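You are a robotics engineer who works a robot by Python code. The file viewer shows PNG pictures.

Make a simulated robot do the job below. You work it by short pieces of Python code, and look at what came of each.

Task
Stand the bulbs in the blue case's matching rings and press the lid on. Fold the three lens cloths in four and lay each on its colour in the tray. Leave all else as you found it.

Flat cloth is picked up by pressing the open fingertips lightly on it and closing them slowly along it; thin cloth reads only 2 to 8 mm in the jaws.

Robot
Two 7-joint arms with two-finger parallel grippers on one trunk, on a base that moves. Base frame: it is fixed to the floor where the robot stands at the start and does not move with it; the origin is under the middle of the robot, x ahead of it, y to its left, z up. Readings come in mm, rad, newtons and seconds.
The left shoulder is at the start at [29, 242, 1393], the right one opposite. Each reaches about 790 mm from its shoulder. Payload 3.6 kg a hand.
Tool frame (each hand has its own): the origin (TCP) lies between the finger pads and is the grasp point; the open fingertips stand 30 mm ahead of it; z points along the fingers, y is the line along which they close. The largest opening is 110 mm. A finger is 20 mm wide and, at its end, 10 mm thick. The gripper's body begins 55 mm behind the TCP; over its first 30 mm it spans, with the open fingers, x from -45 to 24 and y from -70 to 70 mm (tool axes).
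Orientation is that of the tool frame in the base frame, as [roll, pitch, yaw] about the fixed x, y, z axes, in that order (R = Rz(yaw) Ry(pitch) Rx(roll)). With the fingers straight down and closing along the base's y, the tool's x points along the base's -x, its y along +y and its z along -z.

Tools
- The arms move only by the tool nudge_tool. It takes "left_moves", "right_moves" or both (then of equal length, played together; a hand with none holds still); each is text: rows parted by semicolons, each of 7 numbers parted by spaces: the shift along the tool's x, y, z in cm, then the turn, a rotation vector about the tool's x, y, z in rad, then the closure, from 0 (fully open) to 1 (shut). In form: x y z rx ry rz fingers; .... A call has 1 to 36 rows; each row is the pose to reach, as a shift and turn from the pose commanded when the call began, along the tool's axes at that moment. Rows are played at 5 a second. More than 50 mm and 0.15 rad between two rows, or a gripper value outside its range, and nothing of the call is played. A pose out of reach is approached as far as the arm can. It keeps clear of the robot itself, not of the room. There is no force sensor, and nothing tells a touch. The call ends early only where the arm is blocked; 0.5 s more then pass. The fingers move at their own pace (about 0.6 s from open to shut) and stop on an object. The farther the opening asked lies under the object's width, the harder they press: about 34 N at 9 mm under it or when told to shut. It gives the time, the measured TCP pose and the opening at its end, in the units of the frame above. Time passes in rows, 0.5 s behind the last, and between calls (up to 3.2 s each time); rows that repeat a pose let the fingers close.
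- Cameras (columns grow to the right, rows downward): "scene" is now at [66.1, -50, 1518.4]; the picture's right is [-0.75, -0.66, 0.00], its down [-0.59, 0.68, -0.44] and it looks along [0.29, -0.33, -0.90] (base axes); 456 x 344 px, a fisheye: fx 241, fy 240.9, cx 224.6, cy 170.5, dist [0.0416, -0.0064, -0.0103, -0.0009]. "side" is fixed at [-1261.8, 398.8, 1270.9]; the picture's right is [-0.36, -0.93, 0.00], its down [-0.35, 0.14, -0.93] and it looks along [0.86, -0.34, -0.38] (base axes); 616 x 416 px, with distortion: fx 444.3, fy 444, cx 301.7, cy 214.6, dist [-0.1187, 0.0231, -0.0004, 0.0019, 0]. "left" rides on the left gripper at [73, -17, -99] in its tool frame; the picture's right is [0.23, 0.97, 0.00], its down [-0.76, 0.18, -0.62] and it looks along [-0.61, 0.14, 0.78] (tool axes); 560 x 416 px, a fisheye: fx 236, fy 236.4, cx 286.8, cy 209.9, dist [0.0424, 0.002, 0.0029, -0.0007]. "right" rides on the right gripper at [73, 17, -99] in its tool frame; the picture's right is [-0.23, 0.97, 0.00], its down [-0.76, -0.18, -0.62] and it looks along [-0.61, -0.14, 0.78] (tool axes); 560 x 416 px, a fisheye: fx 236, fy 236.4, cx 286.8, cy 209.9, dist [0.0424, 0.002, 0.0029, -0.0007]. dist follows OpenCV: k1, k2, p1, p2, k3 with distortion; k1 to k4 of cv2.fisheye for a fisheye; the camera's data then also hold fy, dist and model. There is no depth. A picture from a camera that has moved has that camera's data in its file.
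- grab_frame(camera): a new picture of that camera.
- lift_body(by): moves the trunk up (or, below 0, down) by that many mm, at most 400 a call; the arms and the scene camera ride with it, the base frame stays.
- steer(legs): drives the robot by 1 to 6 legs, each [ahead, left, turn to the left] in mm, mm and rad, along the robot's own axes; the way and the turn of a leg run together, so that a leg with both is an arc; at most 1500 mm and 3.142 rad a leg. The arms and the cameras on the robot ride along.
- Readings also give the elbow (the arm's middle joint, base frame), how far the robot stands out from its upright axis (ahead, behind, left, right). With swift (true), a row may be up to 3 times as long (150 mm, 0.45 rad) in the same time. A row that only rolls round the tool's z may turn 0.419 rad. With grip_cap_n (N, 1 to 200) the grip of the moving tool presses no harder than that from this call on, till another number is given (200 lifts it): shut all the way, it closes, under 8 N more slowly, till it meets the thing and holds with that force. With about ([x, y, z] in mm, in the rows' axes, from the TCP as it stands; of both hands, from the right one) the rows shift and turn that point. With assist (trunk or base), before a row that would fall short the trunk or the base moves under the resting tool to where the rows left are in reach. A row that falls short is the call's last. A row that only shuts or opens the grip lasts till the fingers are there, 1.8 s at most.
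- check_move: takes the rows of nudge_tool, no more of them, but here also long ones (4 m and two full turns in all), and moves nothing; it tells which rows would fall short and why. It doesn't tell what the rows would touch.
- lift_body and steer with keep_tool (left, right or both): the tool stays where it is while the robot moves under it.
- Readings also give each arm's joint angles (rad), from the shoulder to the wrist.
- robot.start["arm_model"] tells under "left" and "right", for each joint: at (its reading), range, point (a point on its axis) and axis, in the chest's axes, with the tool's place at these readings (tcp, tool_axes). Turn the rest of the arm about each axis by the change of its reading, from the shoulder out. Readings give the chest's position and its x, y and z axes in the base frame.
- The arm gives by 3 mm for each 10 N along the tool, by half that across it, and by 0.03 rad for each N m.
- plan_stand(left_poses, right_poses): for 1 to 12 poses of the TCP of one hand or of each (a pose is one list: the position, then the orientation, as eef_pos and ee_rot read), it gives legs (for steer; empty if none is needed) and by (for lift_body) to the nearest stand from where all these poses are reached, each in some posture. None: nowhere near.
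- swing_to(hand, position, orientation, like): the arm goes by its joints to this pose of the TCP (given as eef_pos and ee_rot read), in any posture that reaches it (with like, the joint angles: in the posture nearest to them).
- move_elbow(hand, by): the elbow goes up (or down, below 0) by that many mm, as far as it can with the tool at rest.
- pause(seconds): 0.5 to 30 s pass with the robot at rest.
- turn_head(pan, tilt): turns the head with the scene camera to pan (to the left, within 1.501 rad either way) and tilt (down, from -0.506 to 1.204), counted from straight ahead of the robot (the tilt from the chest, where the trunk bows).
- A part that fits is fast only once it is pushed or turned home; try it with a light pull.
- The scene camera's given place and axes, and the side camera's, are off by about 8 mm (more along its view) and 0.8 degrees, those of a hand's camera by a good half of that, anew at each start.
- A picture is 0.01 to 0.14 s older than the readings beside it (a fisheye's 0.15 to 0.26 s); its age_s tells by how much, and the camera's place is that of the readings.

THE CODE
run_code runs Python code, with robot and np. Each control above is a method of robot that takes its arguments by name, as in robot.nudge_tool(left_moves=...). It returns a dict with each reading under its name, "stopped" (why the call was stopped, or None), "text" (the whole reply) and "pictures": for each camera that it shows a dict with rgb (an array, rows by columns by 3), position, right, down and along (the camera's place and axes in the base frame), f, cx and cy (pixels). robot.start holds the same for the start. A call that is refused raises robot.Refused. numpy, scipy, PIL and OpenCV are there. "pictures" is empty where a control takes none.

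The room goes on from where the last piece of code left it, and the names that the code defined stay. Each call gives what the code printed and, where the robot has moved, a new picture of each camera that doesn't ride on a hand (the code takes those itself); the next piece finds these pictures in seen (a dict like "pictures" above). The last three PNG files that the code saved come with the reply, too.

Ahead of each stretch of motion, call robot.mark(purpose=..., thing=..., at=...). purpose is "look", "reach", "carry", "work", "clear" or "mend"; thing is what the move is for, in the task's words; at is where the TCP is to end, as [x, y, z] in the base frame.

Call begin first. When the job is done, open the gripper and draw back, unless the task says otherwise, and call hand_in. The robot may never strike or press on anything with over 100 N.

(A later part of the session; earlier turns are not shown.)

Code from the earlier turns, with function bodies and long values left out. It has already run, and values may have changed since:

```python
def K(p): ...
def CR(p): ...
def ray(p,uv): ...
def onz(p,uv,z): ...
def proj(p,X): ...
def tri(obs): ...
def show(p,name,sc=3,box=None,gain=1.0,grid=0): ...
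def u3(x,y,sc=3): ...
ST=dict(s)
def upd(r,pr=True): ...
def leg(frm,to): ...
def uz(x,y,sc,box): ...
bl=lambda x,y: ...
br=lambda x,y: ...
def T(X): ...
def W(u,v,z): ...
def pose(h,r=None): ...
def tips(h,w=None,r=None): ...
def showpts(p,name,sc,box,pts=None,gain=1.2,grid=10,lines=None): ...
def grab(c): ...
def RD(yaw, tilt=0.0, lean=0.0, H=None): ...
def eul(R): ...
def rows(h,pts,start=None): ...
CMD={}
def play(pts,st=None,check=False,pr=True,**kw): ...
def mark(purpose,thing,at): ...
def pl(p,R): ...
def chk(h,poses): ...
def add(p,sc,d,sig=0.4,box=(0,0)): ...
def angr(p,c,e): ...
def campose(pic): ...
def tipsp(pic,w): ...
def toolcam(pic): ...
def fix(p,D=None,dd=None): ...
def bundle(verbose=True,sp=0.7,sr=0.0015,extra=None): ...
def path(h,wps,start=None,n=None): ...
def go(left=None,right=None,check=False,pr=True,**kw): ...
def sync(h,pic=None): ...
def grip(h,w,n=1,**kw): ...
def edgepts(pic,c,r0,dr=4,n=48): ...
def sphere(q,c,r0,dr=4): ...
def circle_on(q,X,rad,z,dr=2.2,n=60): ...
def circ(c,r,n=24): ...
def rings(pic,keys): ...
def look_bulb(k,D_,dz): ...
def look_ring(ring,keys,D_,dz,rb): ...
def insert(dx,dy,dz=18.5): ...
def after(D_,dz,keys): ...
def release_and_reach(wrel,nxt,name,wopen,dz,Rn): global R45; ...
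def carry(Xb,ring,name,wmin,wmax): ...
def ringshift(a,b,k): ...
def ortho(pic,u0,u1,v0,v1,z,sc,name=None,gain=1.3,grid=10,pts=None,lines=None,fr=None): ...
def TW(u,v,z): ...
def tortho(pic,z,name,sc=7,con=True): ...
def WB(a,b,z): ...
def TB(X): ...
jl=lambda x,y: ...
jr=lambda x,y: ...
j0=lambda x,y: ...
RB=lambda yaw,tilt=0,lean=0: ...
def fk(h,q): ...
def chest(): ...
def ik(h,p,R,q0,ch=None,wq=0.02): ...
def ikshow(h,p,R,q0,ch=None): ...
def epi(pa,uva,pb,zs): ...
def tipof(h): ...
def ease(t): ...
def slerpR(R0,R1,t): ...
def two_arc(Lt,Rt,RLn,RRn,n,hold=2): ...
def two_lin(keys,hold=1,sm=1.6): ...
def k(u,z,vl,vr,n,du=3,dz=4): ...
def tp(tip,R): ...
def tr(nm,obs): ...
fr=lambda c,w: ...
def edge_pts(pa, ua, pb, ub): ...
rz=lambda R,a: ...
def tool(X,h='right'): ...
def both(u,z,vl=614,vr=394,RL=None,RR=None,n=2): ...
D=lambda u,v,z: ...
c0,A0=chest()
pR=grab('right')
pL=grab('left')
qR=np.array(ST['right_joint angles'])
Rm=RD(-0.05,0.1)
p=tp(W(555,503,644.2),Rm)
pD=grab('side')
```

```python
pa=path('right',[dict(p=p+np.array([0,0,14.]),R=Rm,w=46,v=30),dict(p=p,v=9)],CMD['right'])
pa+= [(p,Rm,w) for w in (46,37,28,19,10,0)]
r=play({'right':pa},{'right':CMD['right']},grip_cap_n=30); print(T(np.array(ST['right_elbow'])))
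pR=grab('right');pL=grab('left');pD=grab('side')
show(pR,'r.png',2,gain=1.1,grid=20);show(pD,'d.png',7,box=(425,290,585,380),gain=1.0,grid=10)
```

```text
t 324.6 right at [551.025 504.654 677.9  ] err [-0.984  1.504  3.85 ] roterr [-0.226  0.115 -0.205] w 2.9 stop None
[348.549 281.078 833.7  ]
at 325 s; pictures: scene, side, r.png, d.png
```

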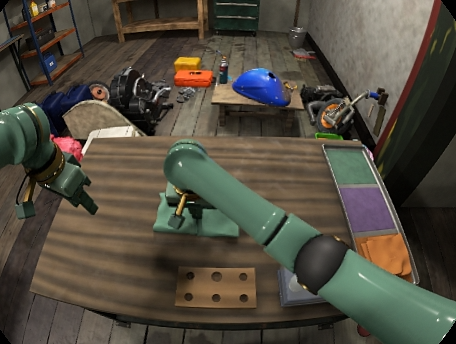

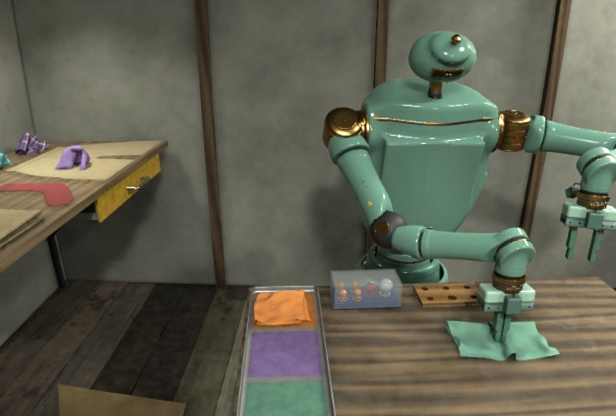

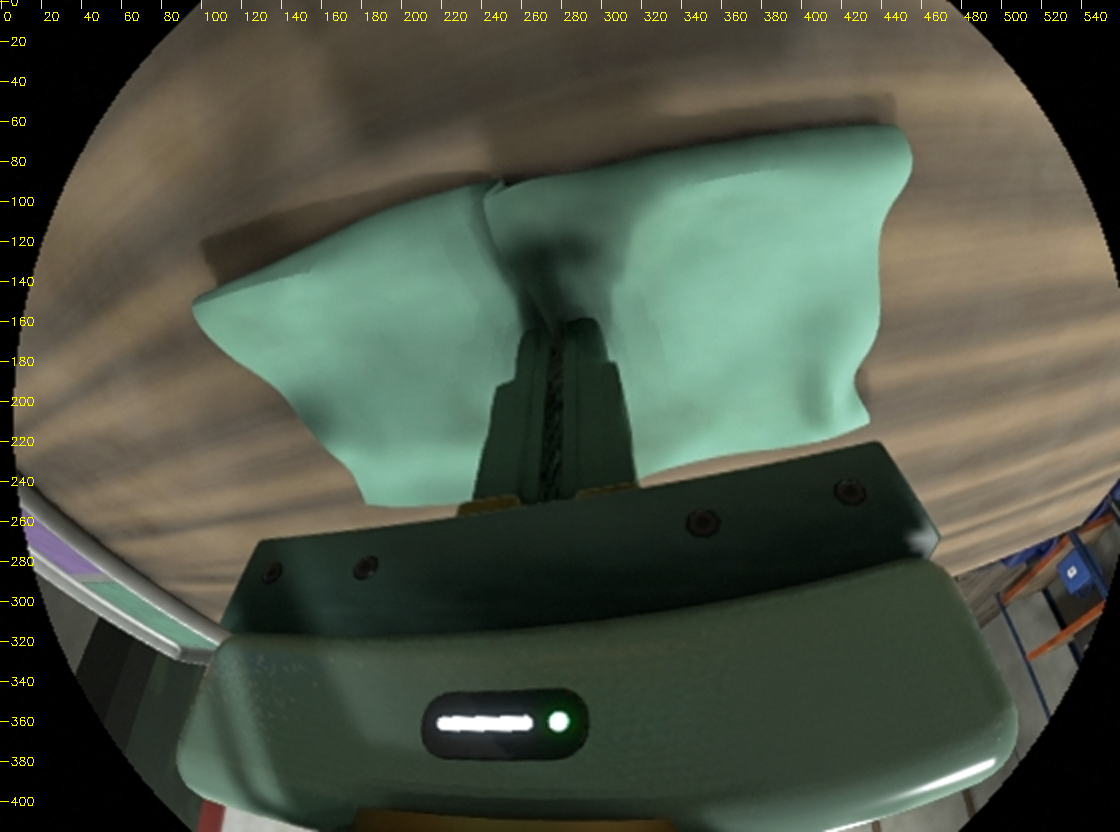

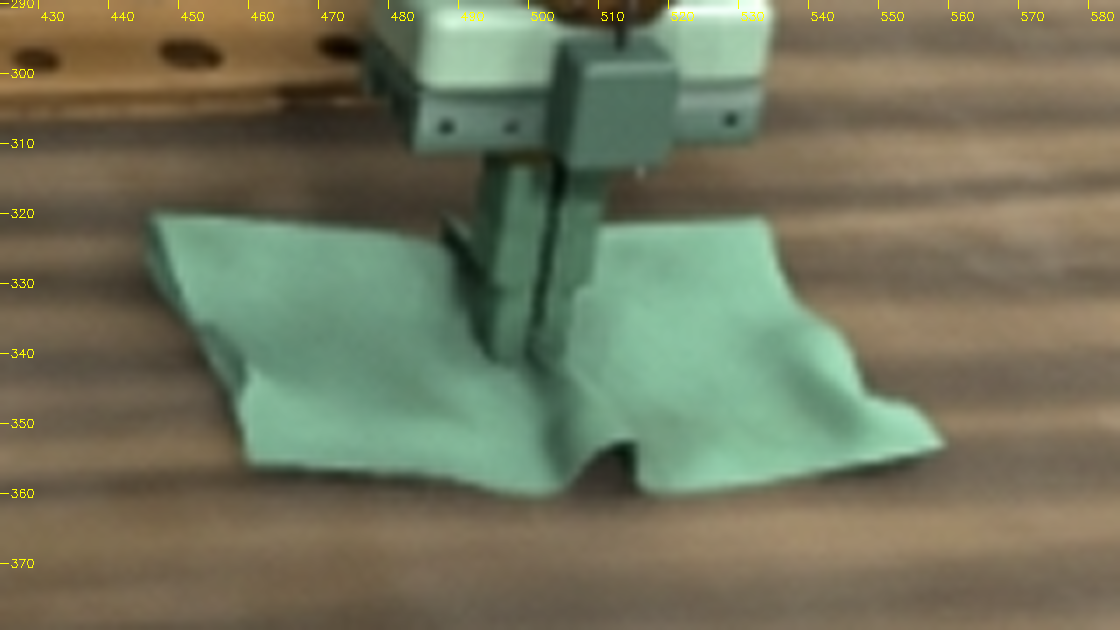

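```python
Rn=RD(0,0.1,-0.4); pn=tp(W(700,450,830),Rn)
mark('carry','green lens cloth to its field in the tray',tp(W(728,-20,666),RD(0,0.1,-0.5)))
wp=[dict(p=p+np.array([0,0,45.]),R=Rm,v=16),dict(p=p+np.array([0,0,145.]),v=26),dict(p=pn,R=Rn,v=36)]
r=go(right=wp,check=True)
if 'every row' in r['text']:
    r=go(right=wp)
    pR=grab('right');pL=grab('left');pD=grab('side')
    show(pR,'r.png',2,gain=1.1,grid=20);show(pD,'d.png',7,box=(450,230,600,380),gain=1.0,grid=10);show(pL,'l.png',2,gain=1.1)
```

```text
13 rows: every row is in reach
t 327.7 right at [695.358 438.249 857.5  ] err [-1.883 -0.069  0.006] roterr [ 0.003  0.185 -0.144] w 2.9 stop None
at 328 s; pictures: scene, side, r.png, d.png, l.png
```

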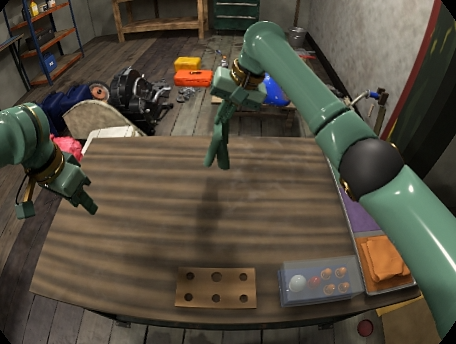

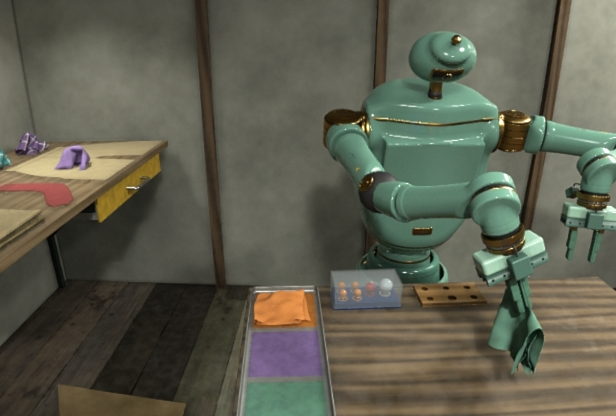

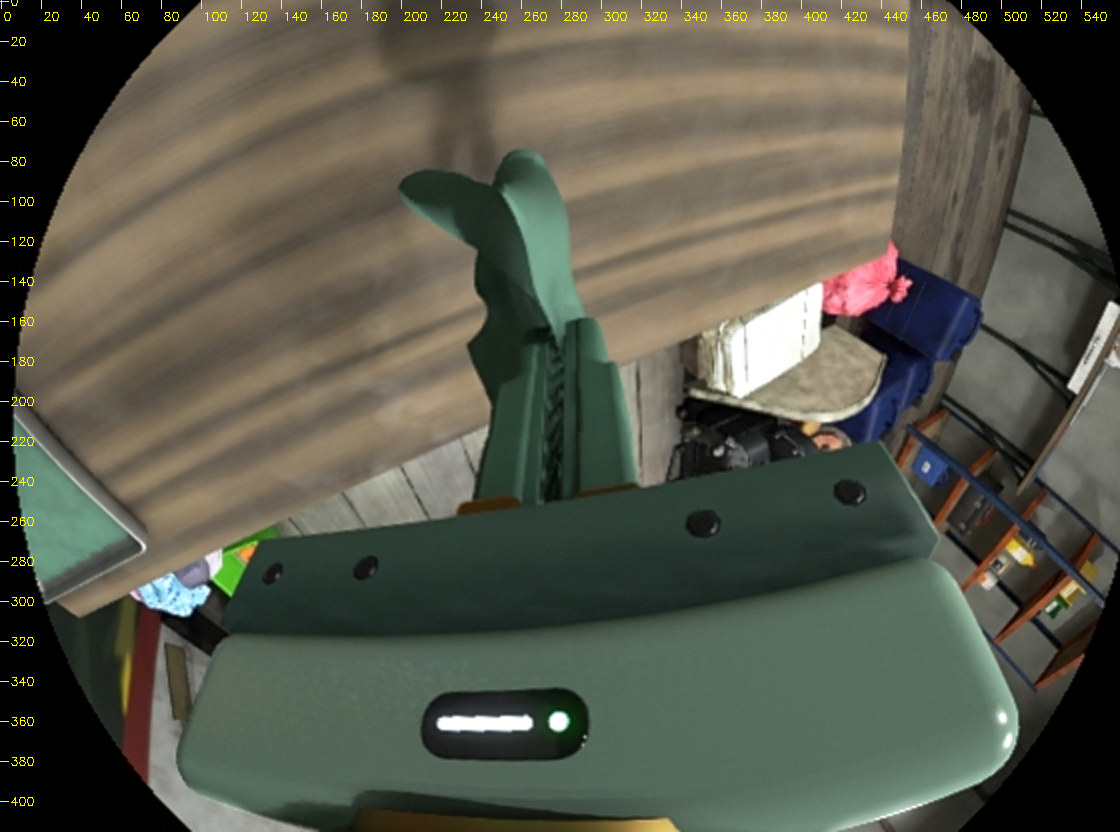

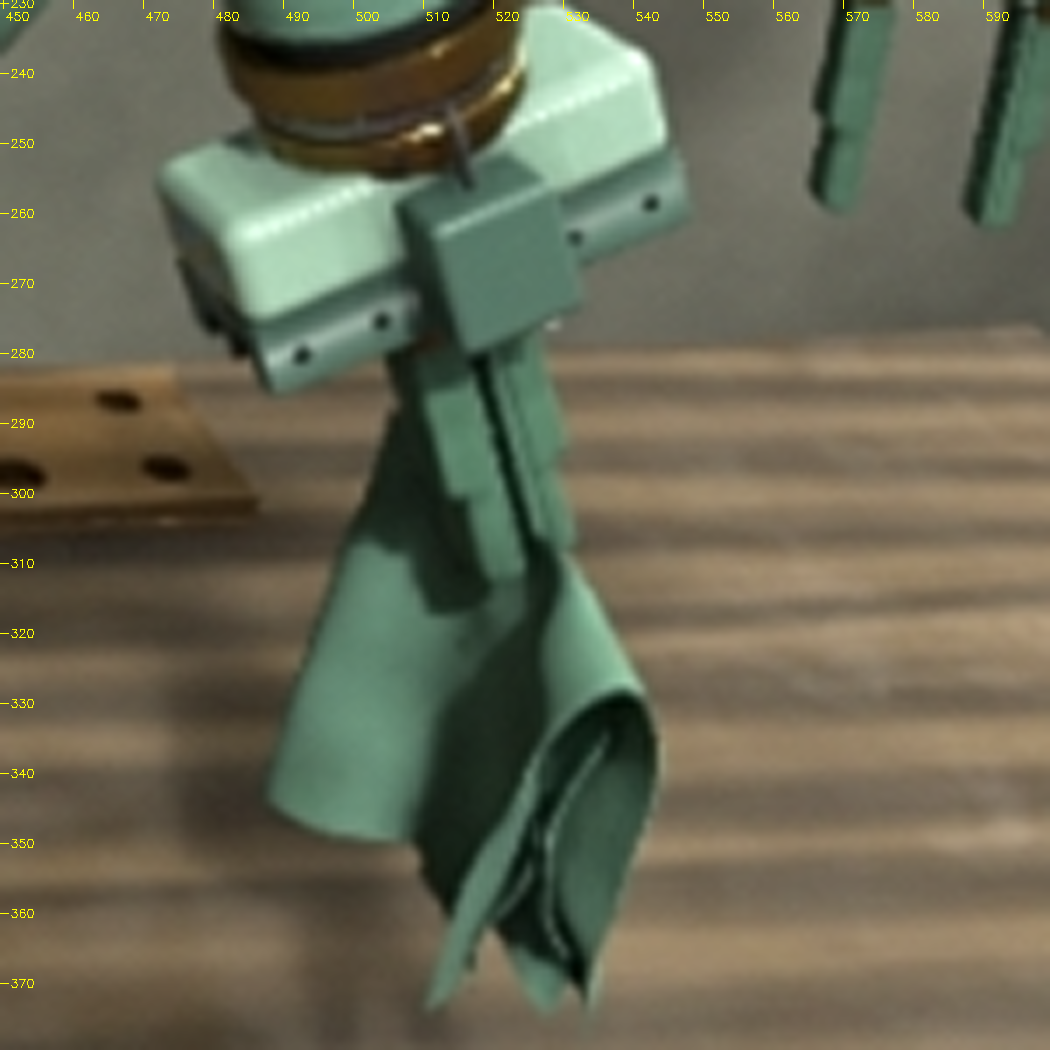

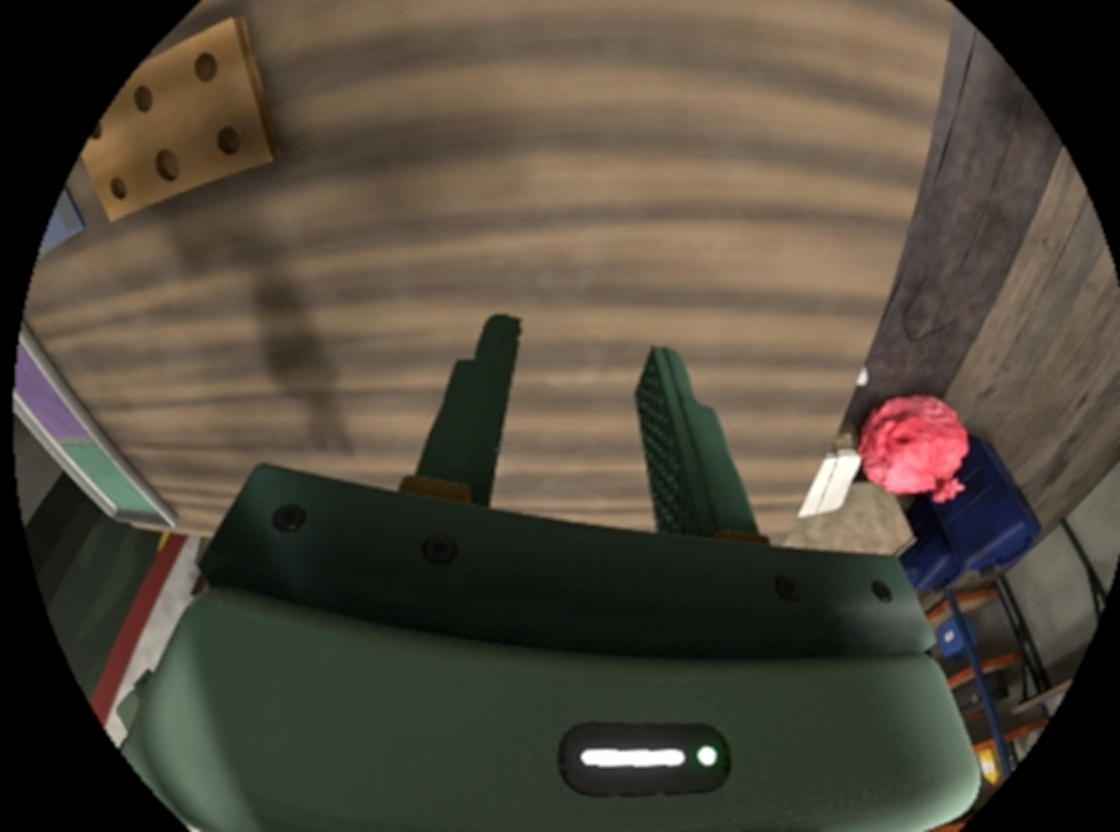

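```python
r=upd(robot.steer(legs=[[8,-200,0]]))
r=upd(robot.lift_body(by=-45))
pR=grab('right');pL=grab('left');sync('right',pR);sync('left',pL)
c0,A0=chest(); print(T(c0),'pitch',np.arcsin(-A0[2,0]),T(tipof('right')),T(tipof('left')),T(np.array(ST['right_elbow'])),T(np.array(ST['left_elbow'])))
print(T(CMD['right'][1][:,2])-T(np.zeros(3)))
qR=np.array(ST['right_joint angles']); R=RD(0,0.1,-0.5)
for tip in [(728,220,760),(728,100,705),(728,-20,666)]: ikshow('right',tp(W(*tip),R),R,qR)
_=ortho(pR,560,840,-90,330,647,2.5,'o.png',gain=1.0,grid=20)
```

```text
t 330.6 stop None L [-617.2, -331.4, 830.2] [3.141, 0.1, -0.632] 39.5 R [-740.0, 7.9, 857.9] [2.745, 0.099, -0.328] 2.9 base [-78.2, -214.0, 2.813]
t 331.8 stop None L [-616.2, -333.8, 784.2] [3.141, 0.1, -0.63] 39.5 R [-739.2, 7.6, 814.0] [2.745, 0.097, -0.329] 2.9 base [-80.0, -217.5, 2.813]
[137.534 227.657 997.7  ] pitch 0.3725589237456721 [704.788 242.254 786.198] [479.458 512.375 755.231] [451.827  20.434 891.1  ] [289.887 751.631 955.8  ]
[ 0.091  0.386 -0.918]
right [725.372 205.617 786.196] [ 1.52 -0.01 -0.56  0.86  1.55 -1.92  1.11] 0.0 0.0 elbow [449.   6. 884.]
right [725.372  85.617 731.196] [ 1.37  0.2  -0.46  0.94  1.61 -1.95  0.93] 0.0 0.0 elbow [429. -62. 847.]
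right [725.372 -34.383 692.196] [ 1.37  0.35 -0.39  0.75  1.64 -1.93  0.62] 0.0 0.0 elbow [ 420. -109.  852.]
at 332 s; pictures: scene, side, o.png
```

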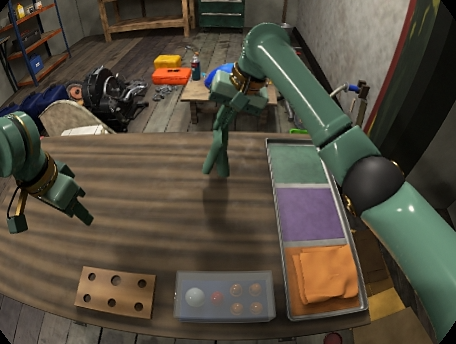

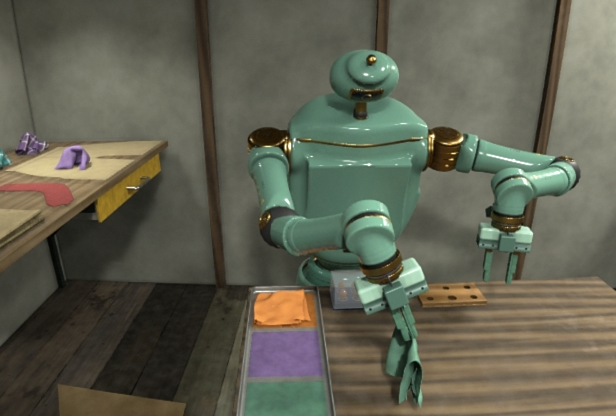

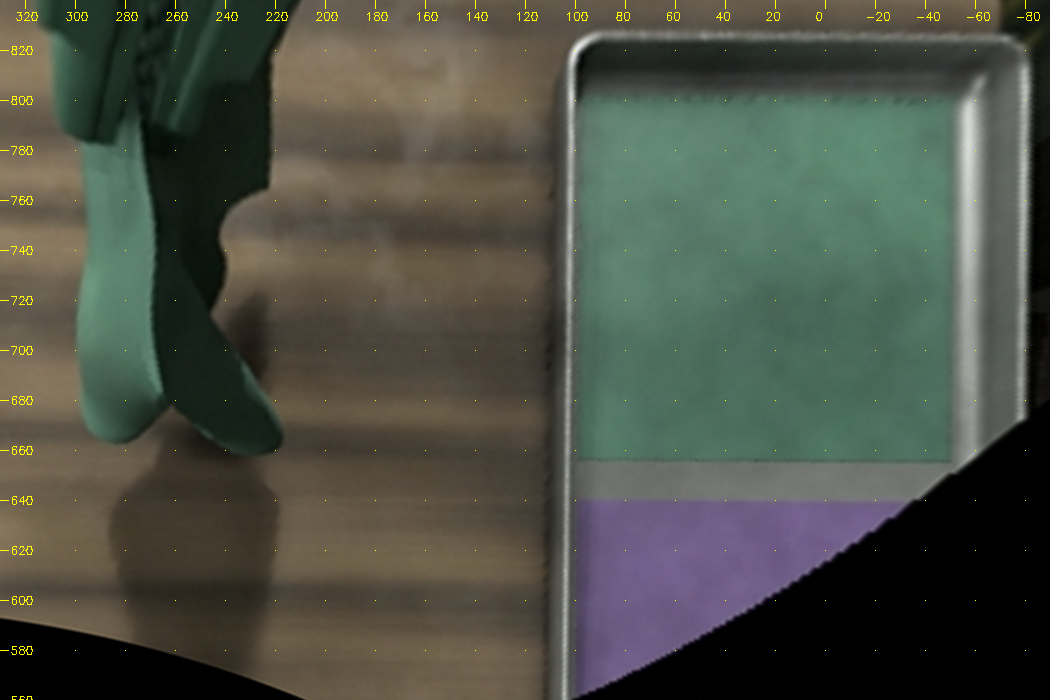

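```python
Ra=RD(0,0.1,-0.5)
wp=[dict(p=tp(W(724,236,760),Ra),R=Ra,v=24),dict(p=tp(W(725,150,724),Ra),v=22),dict(p=tp(W(725,50,694),Ra),v=26)]
r=go(right=wp,check=True)
if 'every row' in r['text']:
    r=go(right=wp)
    pR=grab('right');pD=grab('side');pS=grab('scene')
    show(pR,'r.png',2,gain=1.1,grid=20);show(pD,'d.png',7,box=(220,300,380,416),gain=1.1,grid=10);show(pS,'s.png',9,box=(240,110,350,220),gain=1.2,grid=10)
```

```text
12 rows: every row is in reach
t 335.9 right at [724.214  36.679 718.2  ] err [ 1.842  1.062 -1.996] roterr [-0.032  0.14   0.103] w 2.9 stop None
at 336 s; pictures: scene, side, r.png, d.png, s.png
```

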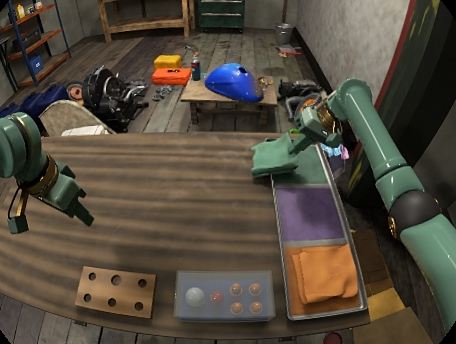

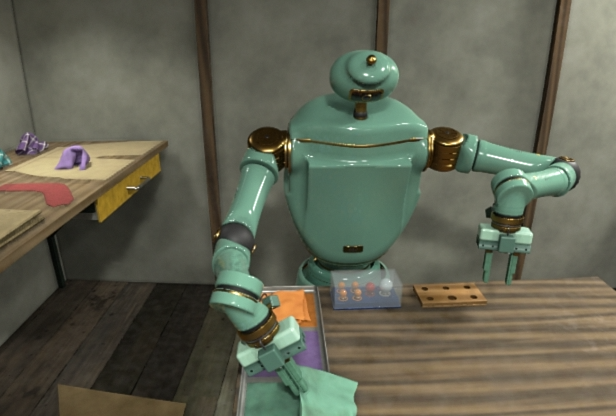

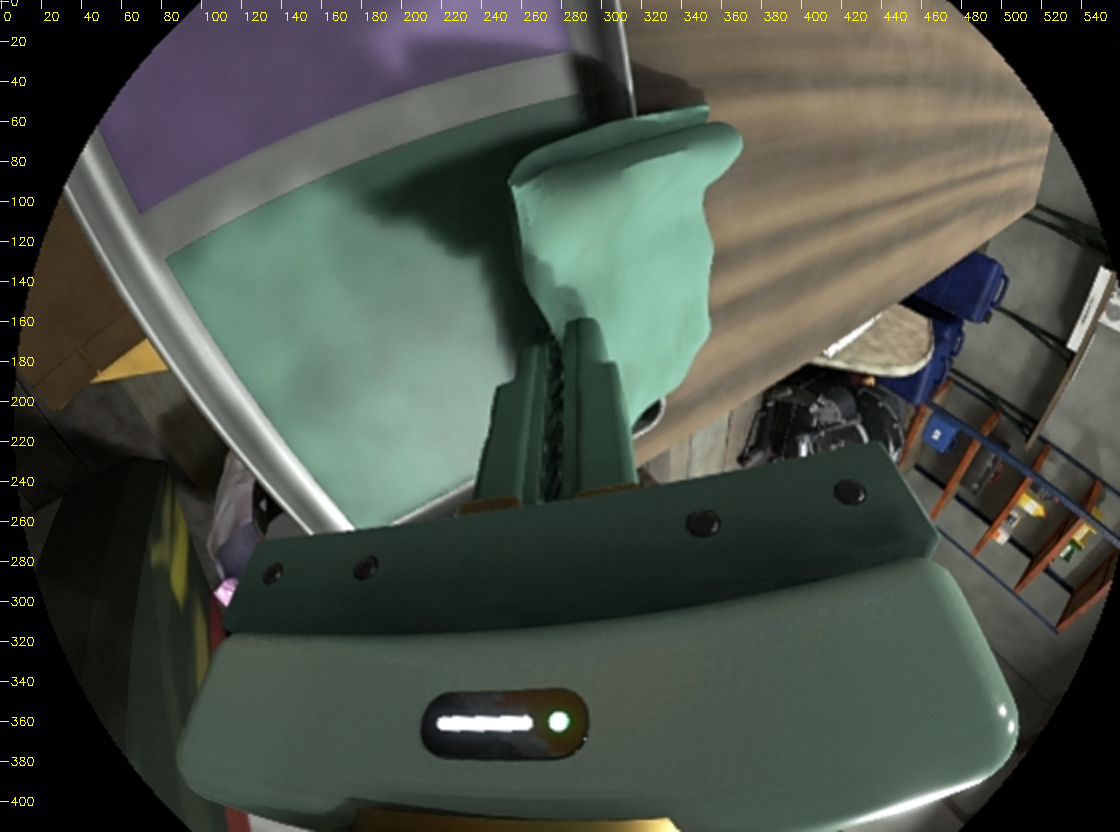

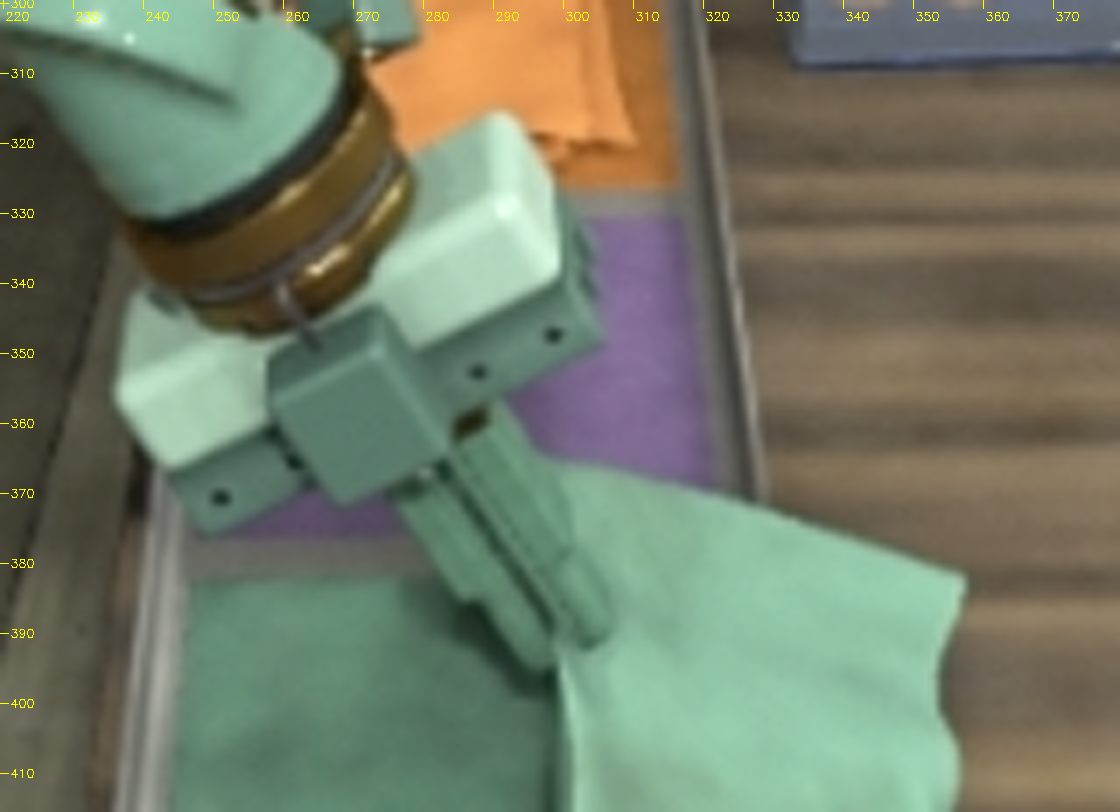

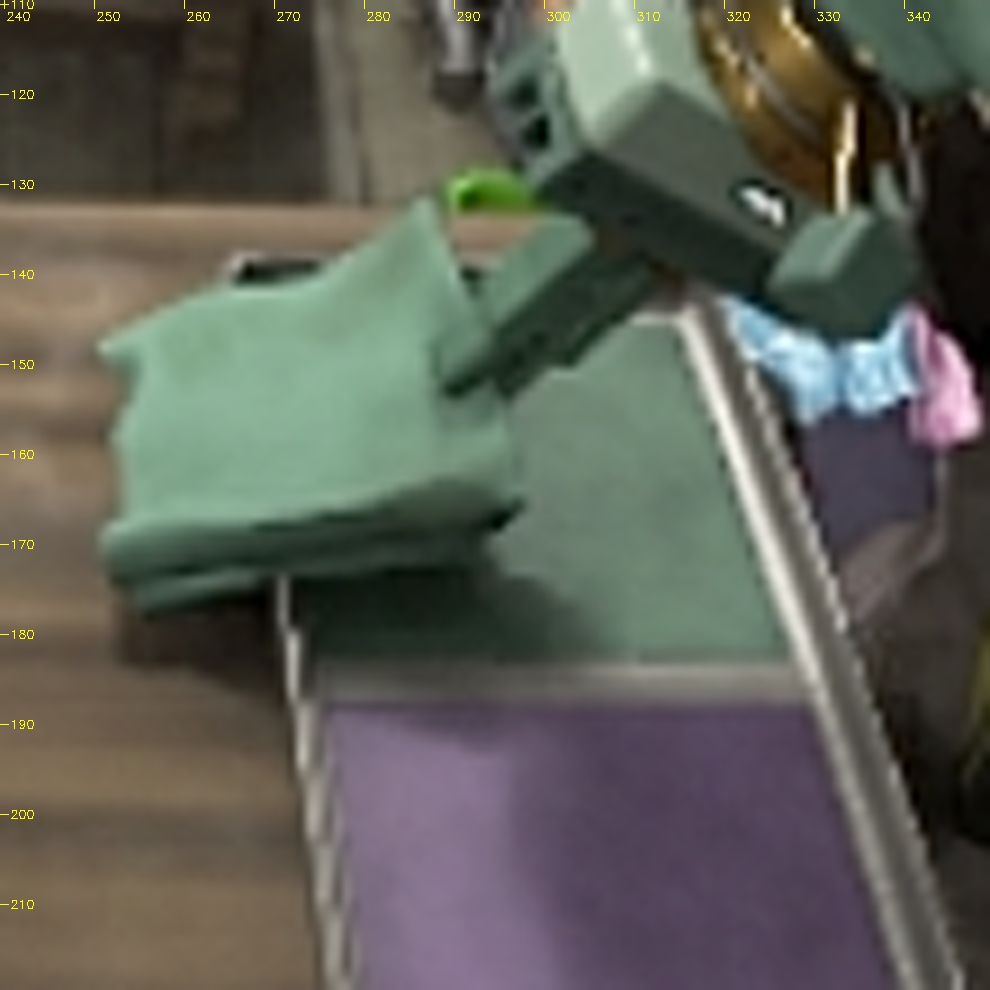

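```python
bd=(220,300);bs=(240,110)
tr('near trailing top',[(fix(pR),u3(741,137,2)),(fix(pS),uz(102,540,9,bs)),(fix(pD),uz(965,578,7,bd))])
tr('near trailing bottom',[(fix(pR),u3(708,108,2)),(fix(pS),uz(138,608,9,bs))])
tr('far trailing',[(fix(pR),u3(711,332,2)),(fix(pS),uz(97,348,9,bs))])
tr('near fold',[(fix(pR),u3(510,182,2)),(fix(pS),uz(520,498,9,bs)),(fix(pD),uz(535,455,7,bd))])
print(T(onz(fix(pS),uz(428,198,9,bs),697)[0]),T(onz(fix(pS),uz(97,348,9,bs),655)[0]))
print(T(tipof('right')))
```

```text
near trailing top [684.903 157.528 665.307] [0.9 1.7 1.5]
near trailing bottom [669.605 146.812 656.554] [2.3 2.3]
far trailing [783.512 148.534 650.935] [1.8 1.8]
near fold [668.882  42.909 700.463] [1.4 0.8 1. ]
[803.872  42.533 697.   ] [776.542 149.265 655.   ]
[725.  50. 694.]
at 336 s; pictures: none, as the robot has not moved
```

```python
wp=[dict(p=tp(W(723,5,680),Ra),v=22),dict(p=tp(W(722,-27,666),Ra),v=16)]
r=go(right=wp,check=True)
if 'every row' in r['text']:
    r=go(right=wp)
    pR=grab('right');pD=grab('side');pS=grab('scene')
    show(pR,'r.png',2,gain=1.1,grid=20);show(pS,'s.png',9,box=(250,120,360,220),gain=1.2,grid=10)
```

```text
6 rows: every row is in reach
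t 338.1 right at [720.359 -42.334 690.2  ] err [ 0.987 -0.951 -1.996] roterr [-0.032  0.14   0.103] w 2.9 stop None
at 338 s; pictures: scene, side, r.png, s.png
```

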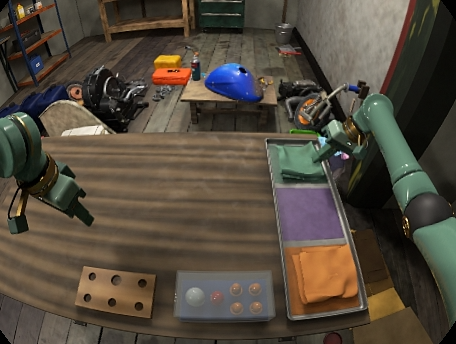

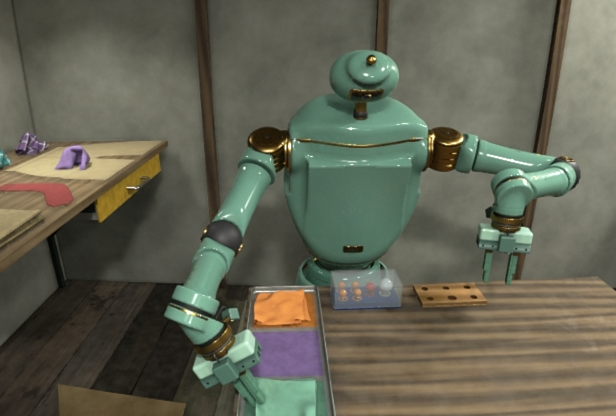

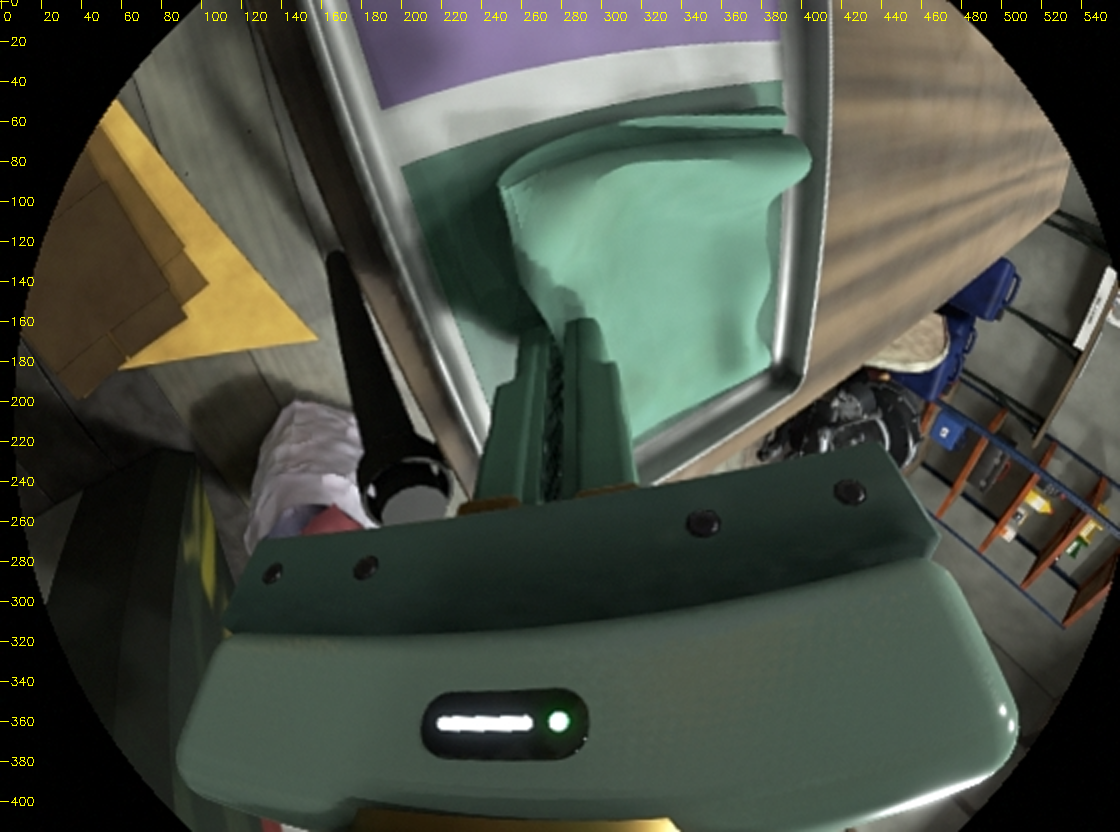

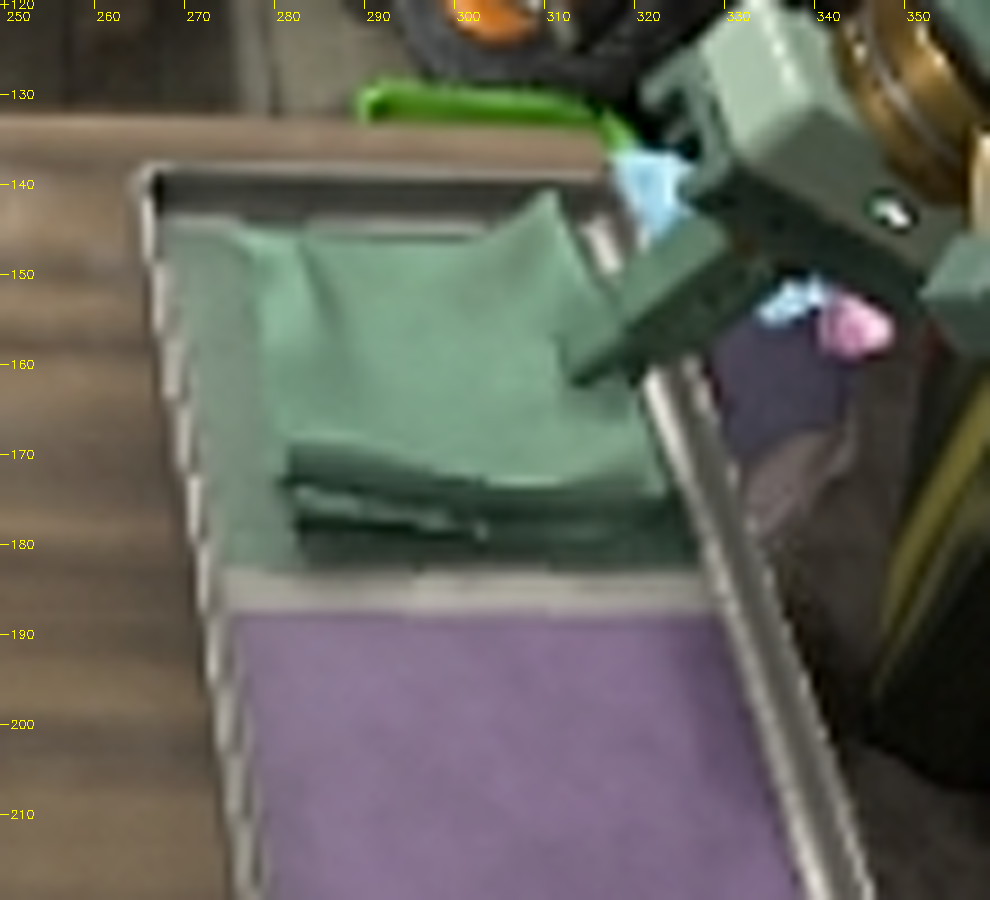

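```python
p0,R0=CMD['right']; Re=RD(0,0.15,-0.15); pe=tp(W(705,-5,745),Re)
mark('clear','green lens cloth',pe)
wp=[dict(p=p0+D(0,1,2.),w=20,t=2.0,sm=1.2),dict(p=p0-26*R0[:,2]+np.array([0,0,10.]),t=1.8),dict(p=pe,R=Re,w=40,v=28)]
r=go(right=wp)
pR=grab('right');pD=grab('side');pS=grab('scene')
show(pR,'r.png',2,gain=1.1,grid=20);show(pS,'s.png',9,box=(250,120,360,220),gain=1.2,grid=10);show(pD,'d.png',9,box=(225,340,345,416),gain=1.1,grid=10)
```

```text
t 340.4 right at [701.469  -7.45  773.4  ] err [ 0.902  2.033 -0.93 ] roterr [-0.154 -0.278 -0.076] w 39.8 stop None
at 340 s; pictures: scene, side, r.png, s.png, d.png
```

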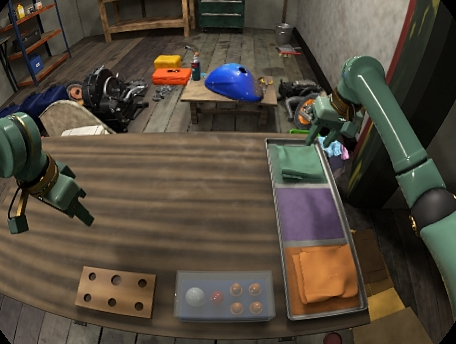

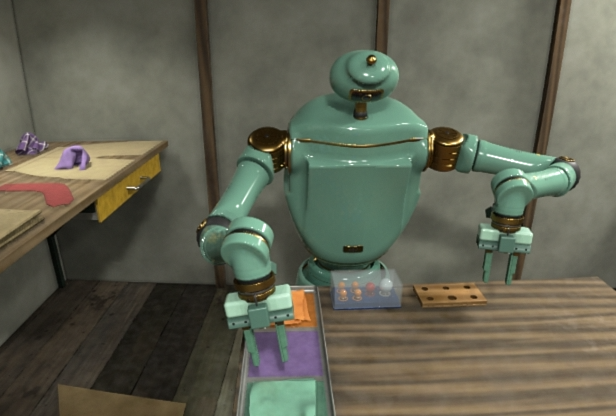

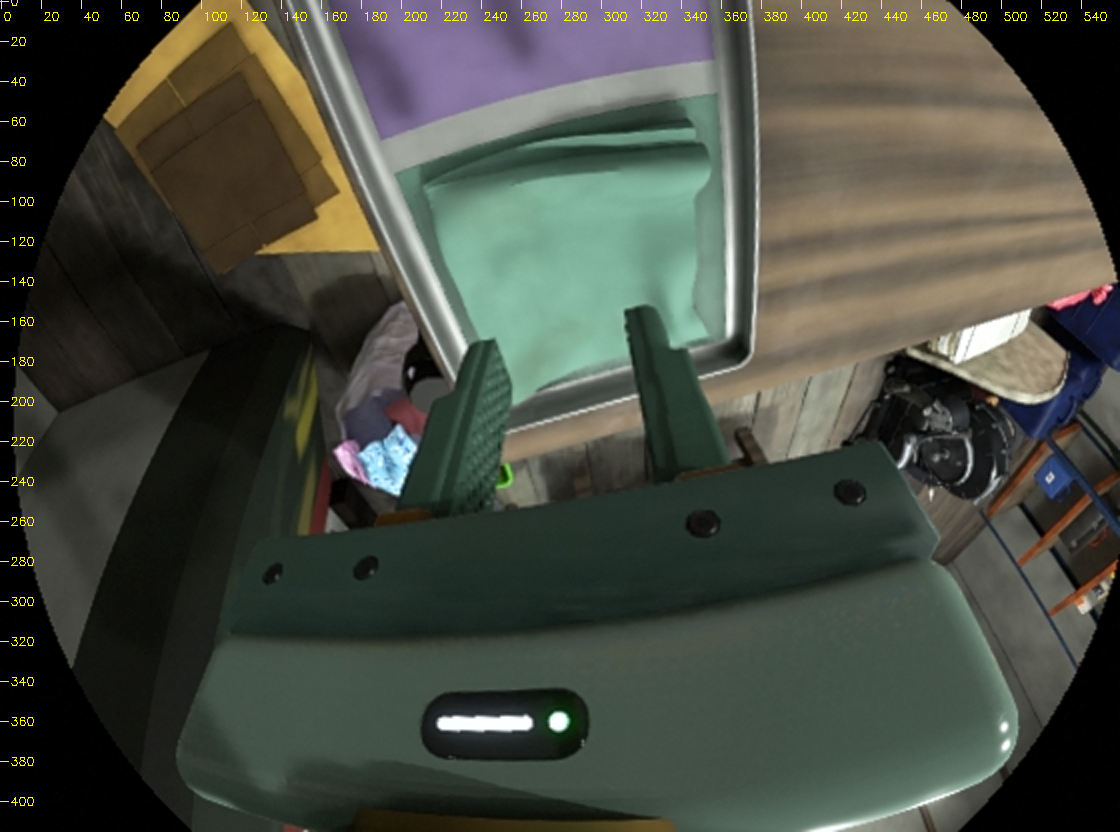

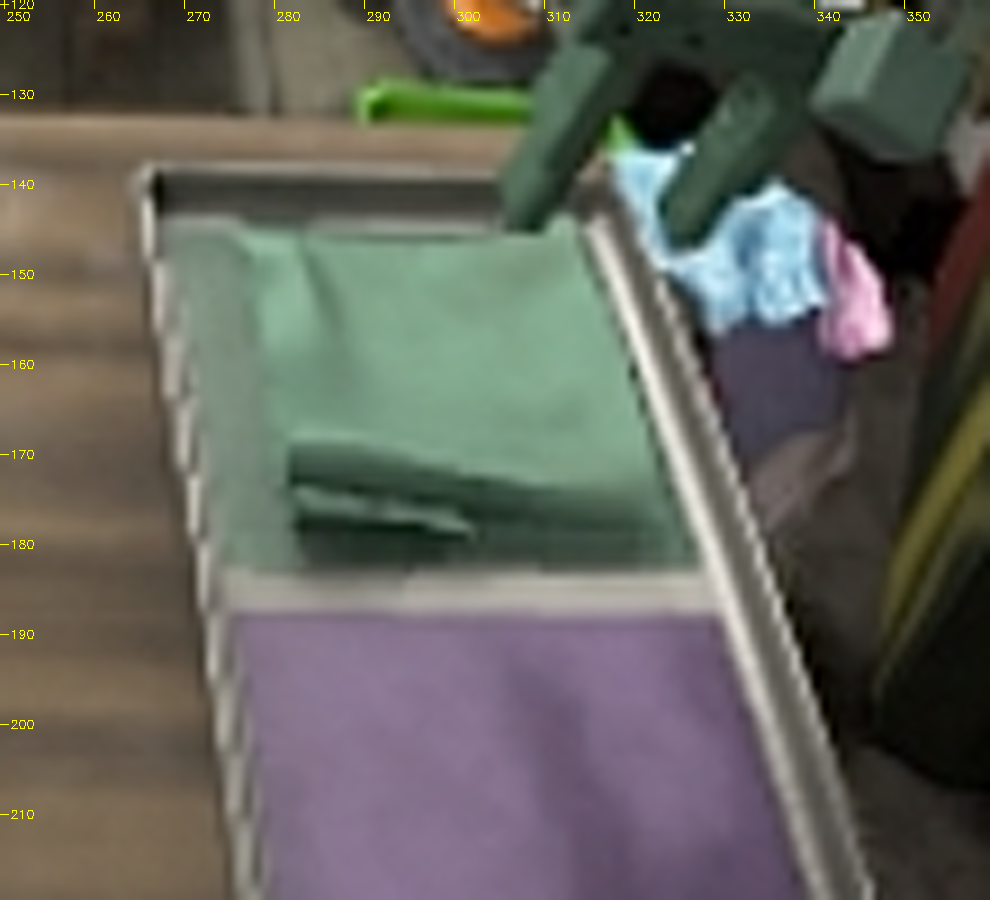

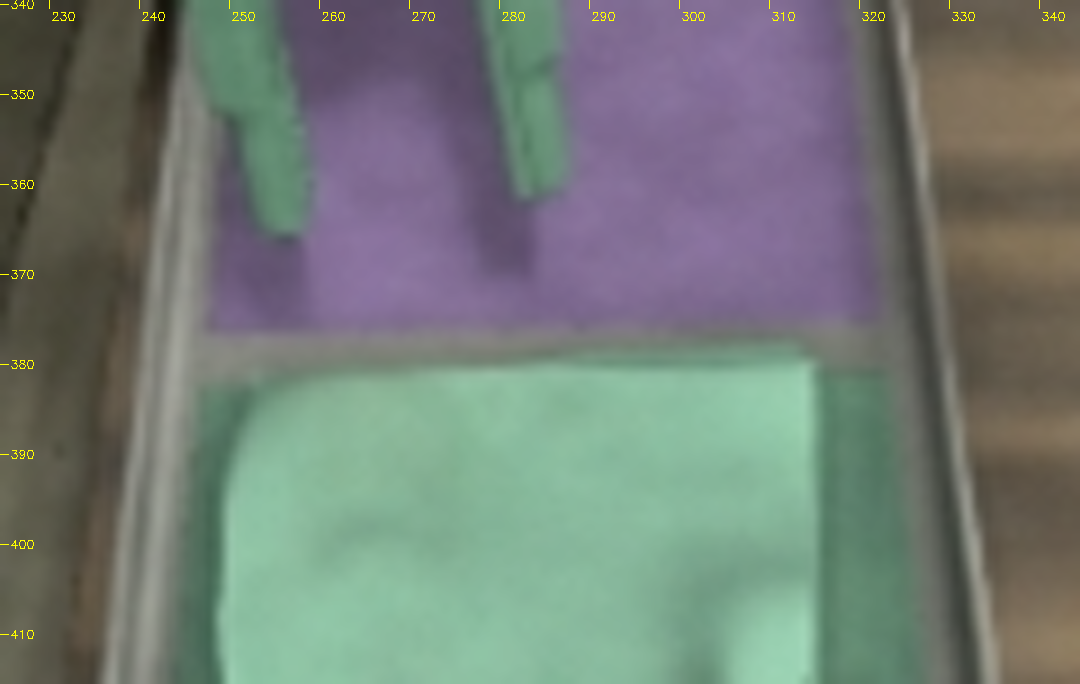

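```python
_=ortho(pR,630,830,-80,120,655,4,'o.png',gain=1.0,grid=20)
Rr_=RD(0.0,0.25); pr_=W(470,20,800)
mark('reach','purple lens cloth on the bench',WB(760,-215,900))
r=go(right=[dict(p=pr_,R=Rr_,w=40)],left=[dict(p=W(465,440,800),R=RD(0,0.25),w=40)],check=True)
if 'every row' in r['text']:
    r=go(right=[dict(p=pr_,R=Rr_,w=40)],left=[dict(p=W(465,440,800),R=RD(0,0.25),w=40)])
    print(T(np.array(ST['right_elbow'])),T(np.array(ST['left_elbow'])))
    r=upd(robot.lift_body(by=395))
    c0,A0=chest(); print(T(c0),ST['stands out'],ST['left_joint angles'],ST['right_joint angles'],T(pose('left')[0]),T(pose('right')[0]))
```

```text
8 rows: every row is in reach
t 342.5 left at [466.364 440.397 798.2  ] err [ 1.364  0.397 -1.8  ] roterr [-0.286 -0.173  0.355] w 39.5 stop None
t 342.5 right at [471.527  20.878 798.5  ] err [ 1.527  0.878 -1.5  ] roterr [ 0.04  -0.115 -0.199] w 39.8 stop None
[ 347.111 -238.339  884.1  ] [345.101 718.916 953.8  ]
t 347.5 stop None L [-581.7, -265.3, 1193.3] [3.141, 0.249, -0.328] 39.5 R [-452.5, 131.5, 1194.1] [3.141, 0.25, -0.324] 39.8 base [-80.0, -217.4, 2.813]
[  15.405  227.572 1392.3  ] [494.0, 325.0, 521.0, 516.0] [1.536, 0.85, -1.539, 1.953, 1.85, -1.759, 1.658] [1.443, 0.817, -1.424, 1.929, 1.847, -1.848, 1.681] [ 465.839  437.896 1193.3  ] [ 470.769   20.621 1194.1  ]
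at 348 s; pictures: scene, side, o.png
```

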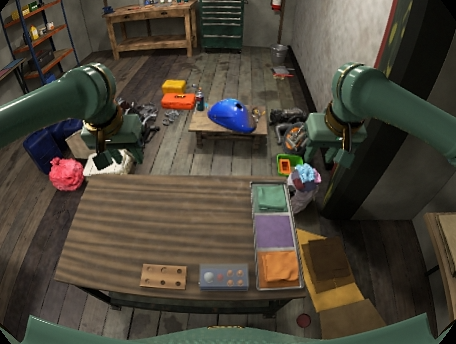

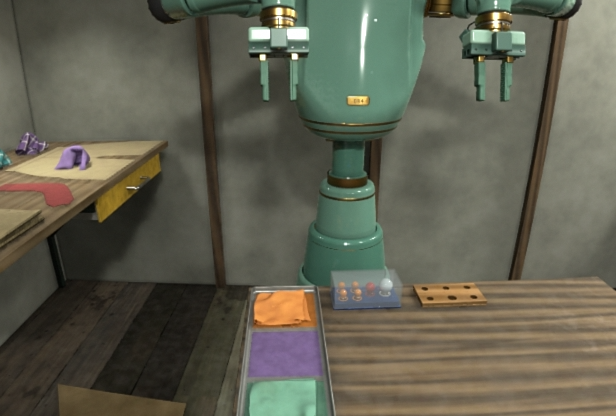

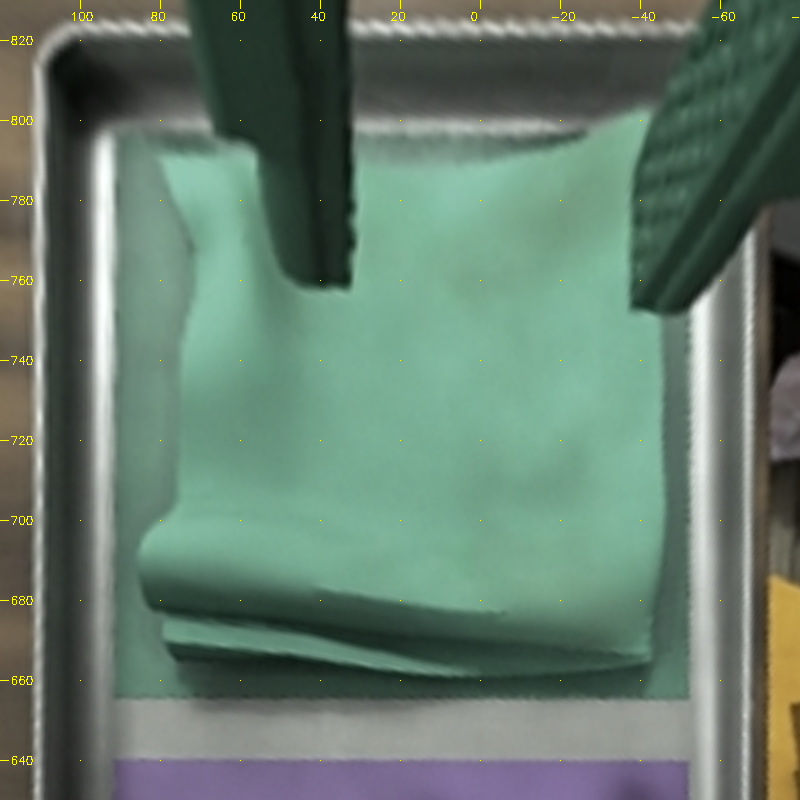

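```python
b0=ST['robot x, y, heading']; tg=list(WB(305,-175,0)[:2])+[1.157]; mid=[60,-110,2.1]
legs=[leg(b0,mid),leg(mid,tg)]; print(legs,tg)
r=upd(robot.steer(legs=legs)); print(r['text'][-400:])
print(TB(np.r_[ST['robot x, y, heading'][:2],0]))
pS=grab('scene');pL=grab('left');pR=grab('right');pD=grab('side');sync('left',pL);sync('right',pR)
show(pS,'s.png',3,gain=1.1,grid=20);show(pL,'l.png',2,gain=1.1,grid=20);show(pR,'r.png',2,gain=1.1,grid=20)
```

```text
[[-41.32344139477916, -175.44327905764752, -0.7130000000000001], [316.82362037494187, -250.2489899299886, -0.9430000000000001]] [np.float64(283.07580247906566), np.float64(208.6098992158162), 1.157]
t 353.5 stop None L [216.7, 740.0, 1194.2] [3.139, 0.248, -1.913] 39.5 R [612.4, 605.0, 1192.9] [3.14, 0.248, -1.91] 39.8 base [261.7, 233.4, 1.227]
8
right_joint angles: [1.449, 0.817, -1.422, 1.929, 1.854, -1.852, 1.681]
right_elbow: [770.6, 332.9, 1362.1]
trunk travel left (down, up): [-505.0, 258.0]
robot x, y, heading: [261.7, 233.4, 1.227]
stands out: [495.0, 314.0, 520.0, 517.0]
chest position: [266.2, 243.4, 1391.1]
chest axes: [[0.336, 0.9415, -0.027], [-0.9418, 0.3361, 0.0004], [0.0095, 0.0253, 0.9996]]
head pan, tilt: [0.002, 0.852]
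[ 319.073 -145.446    0.   ]
at 354 s; pictures: scene, side, s.png, l.png, r.png
```

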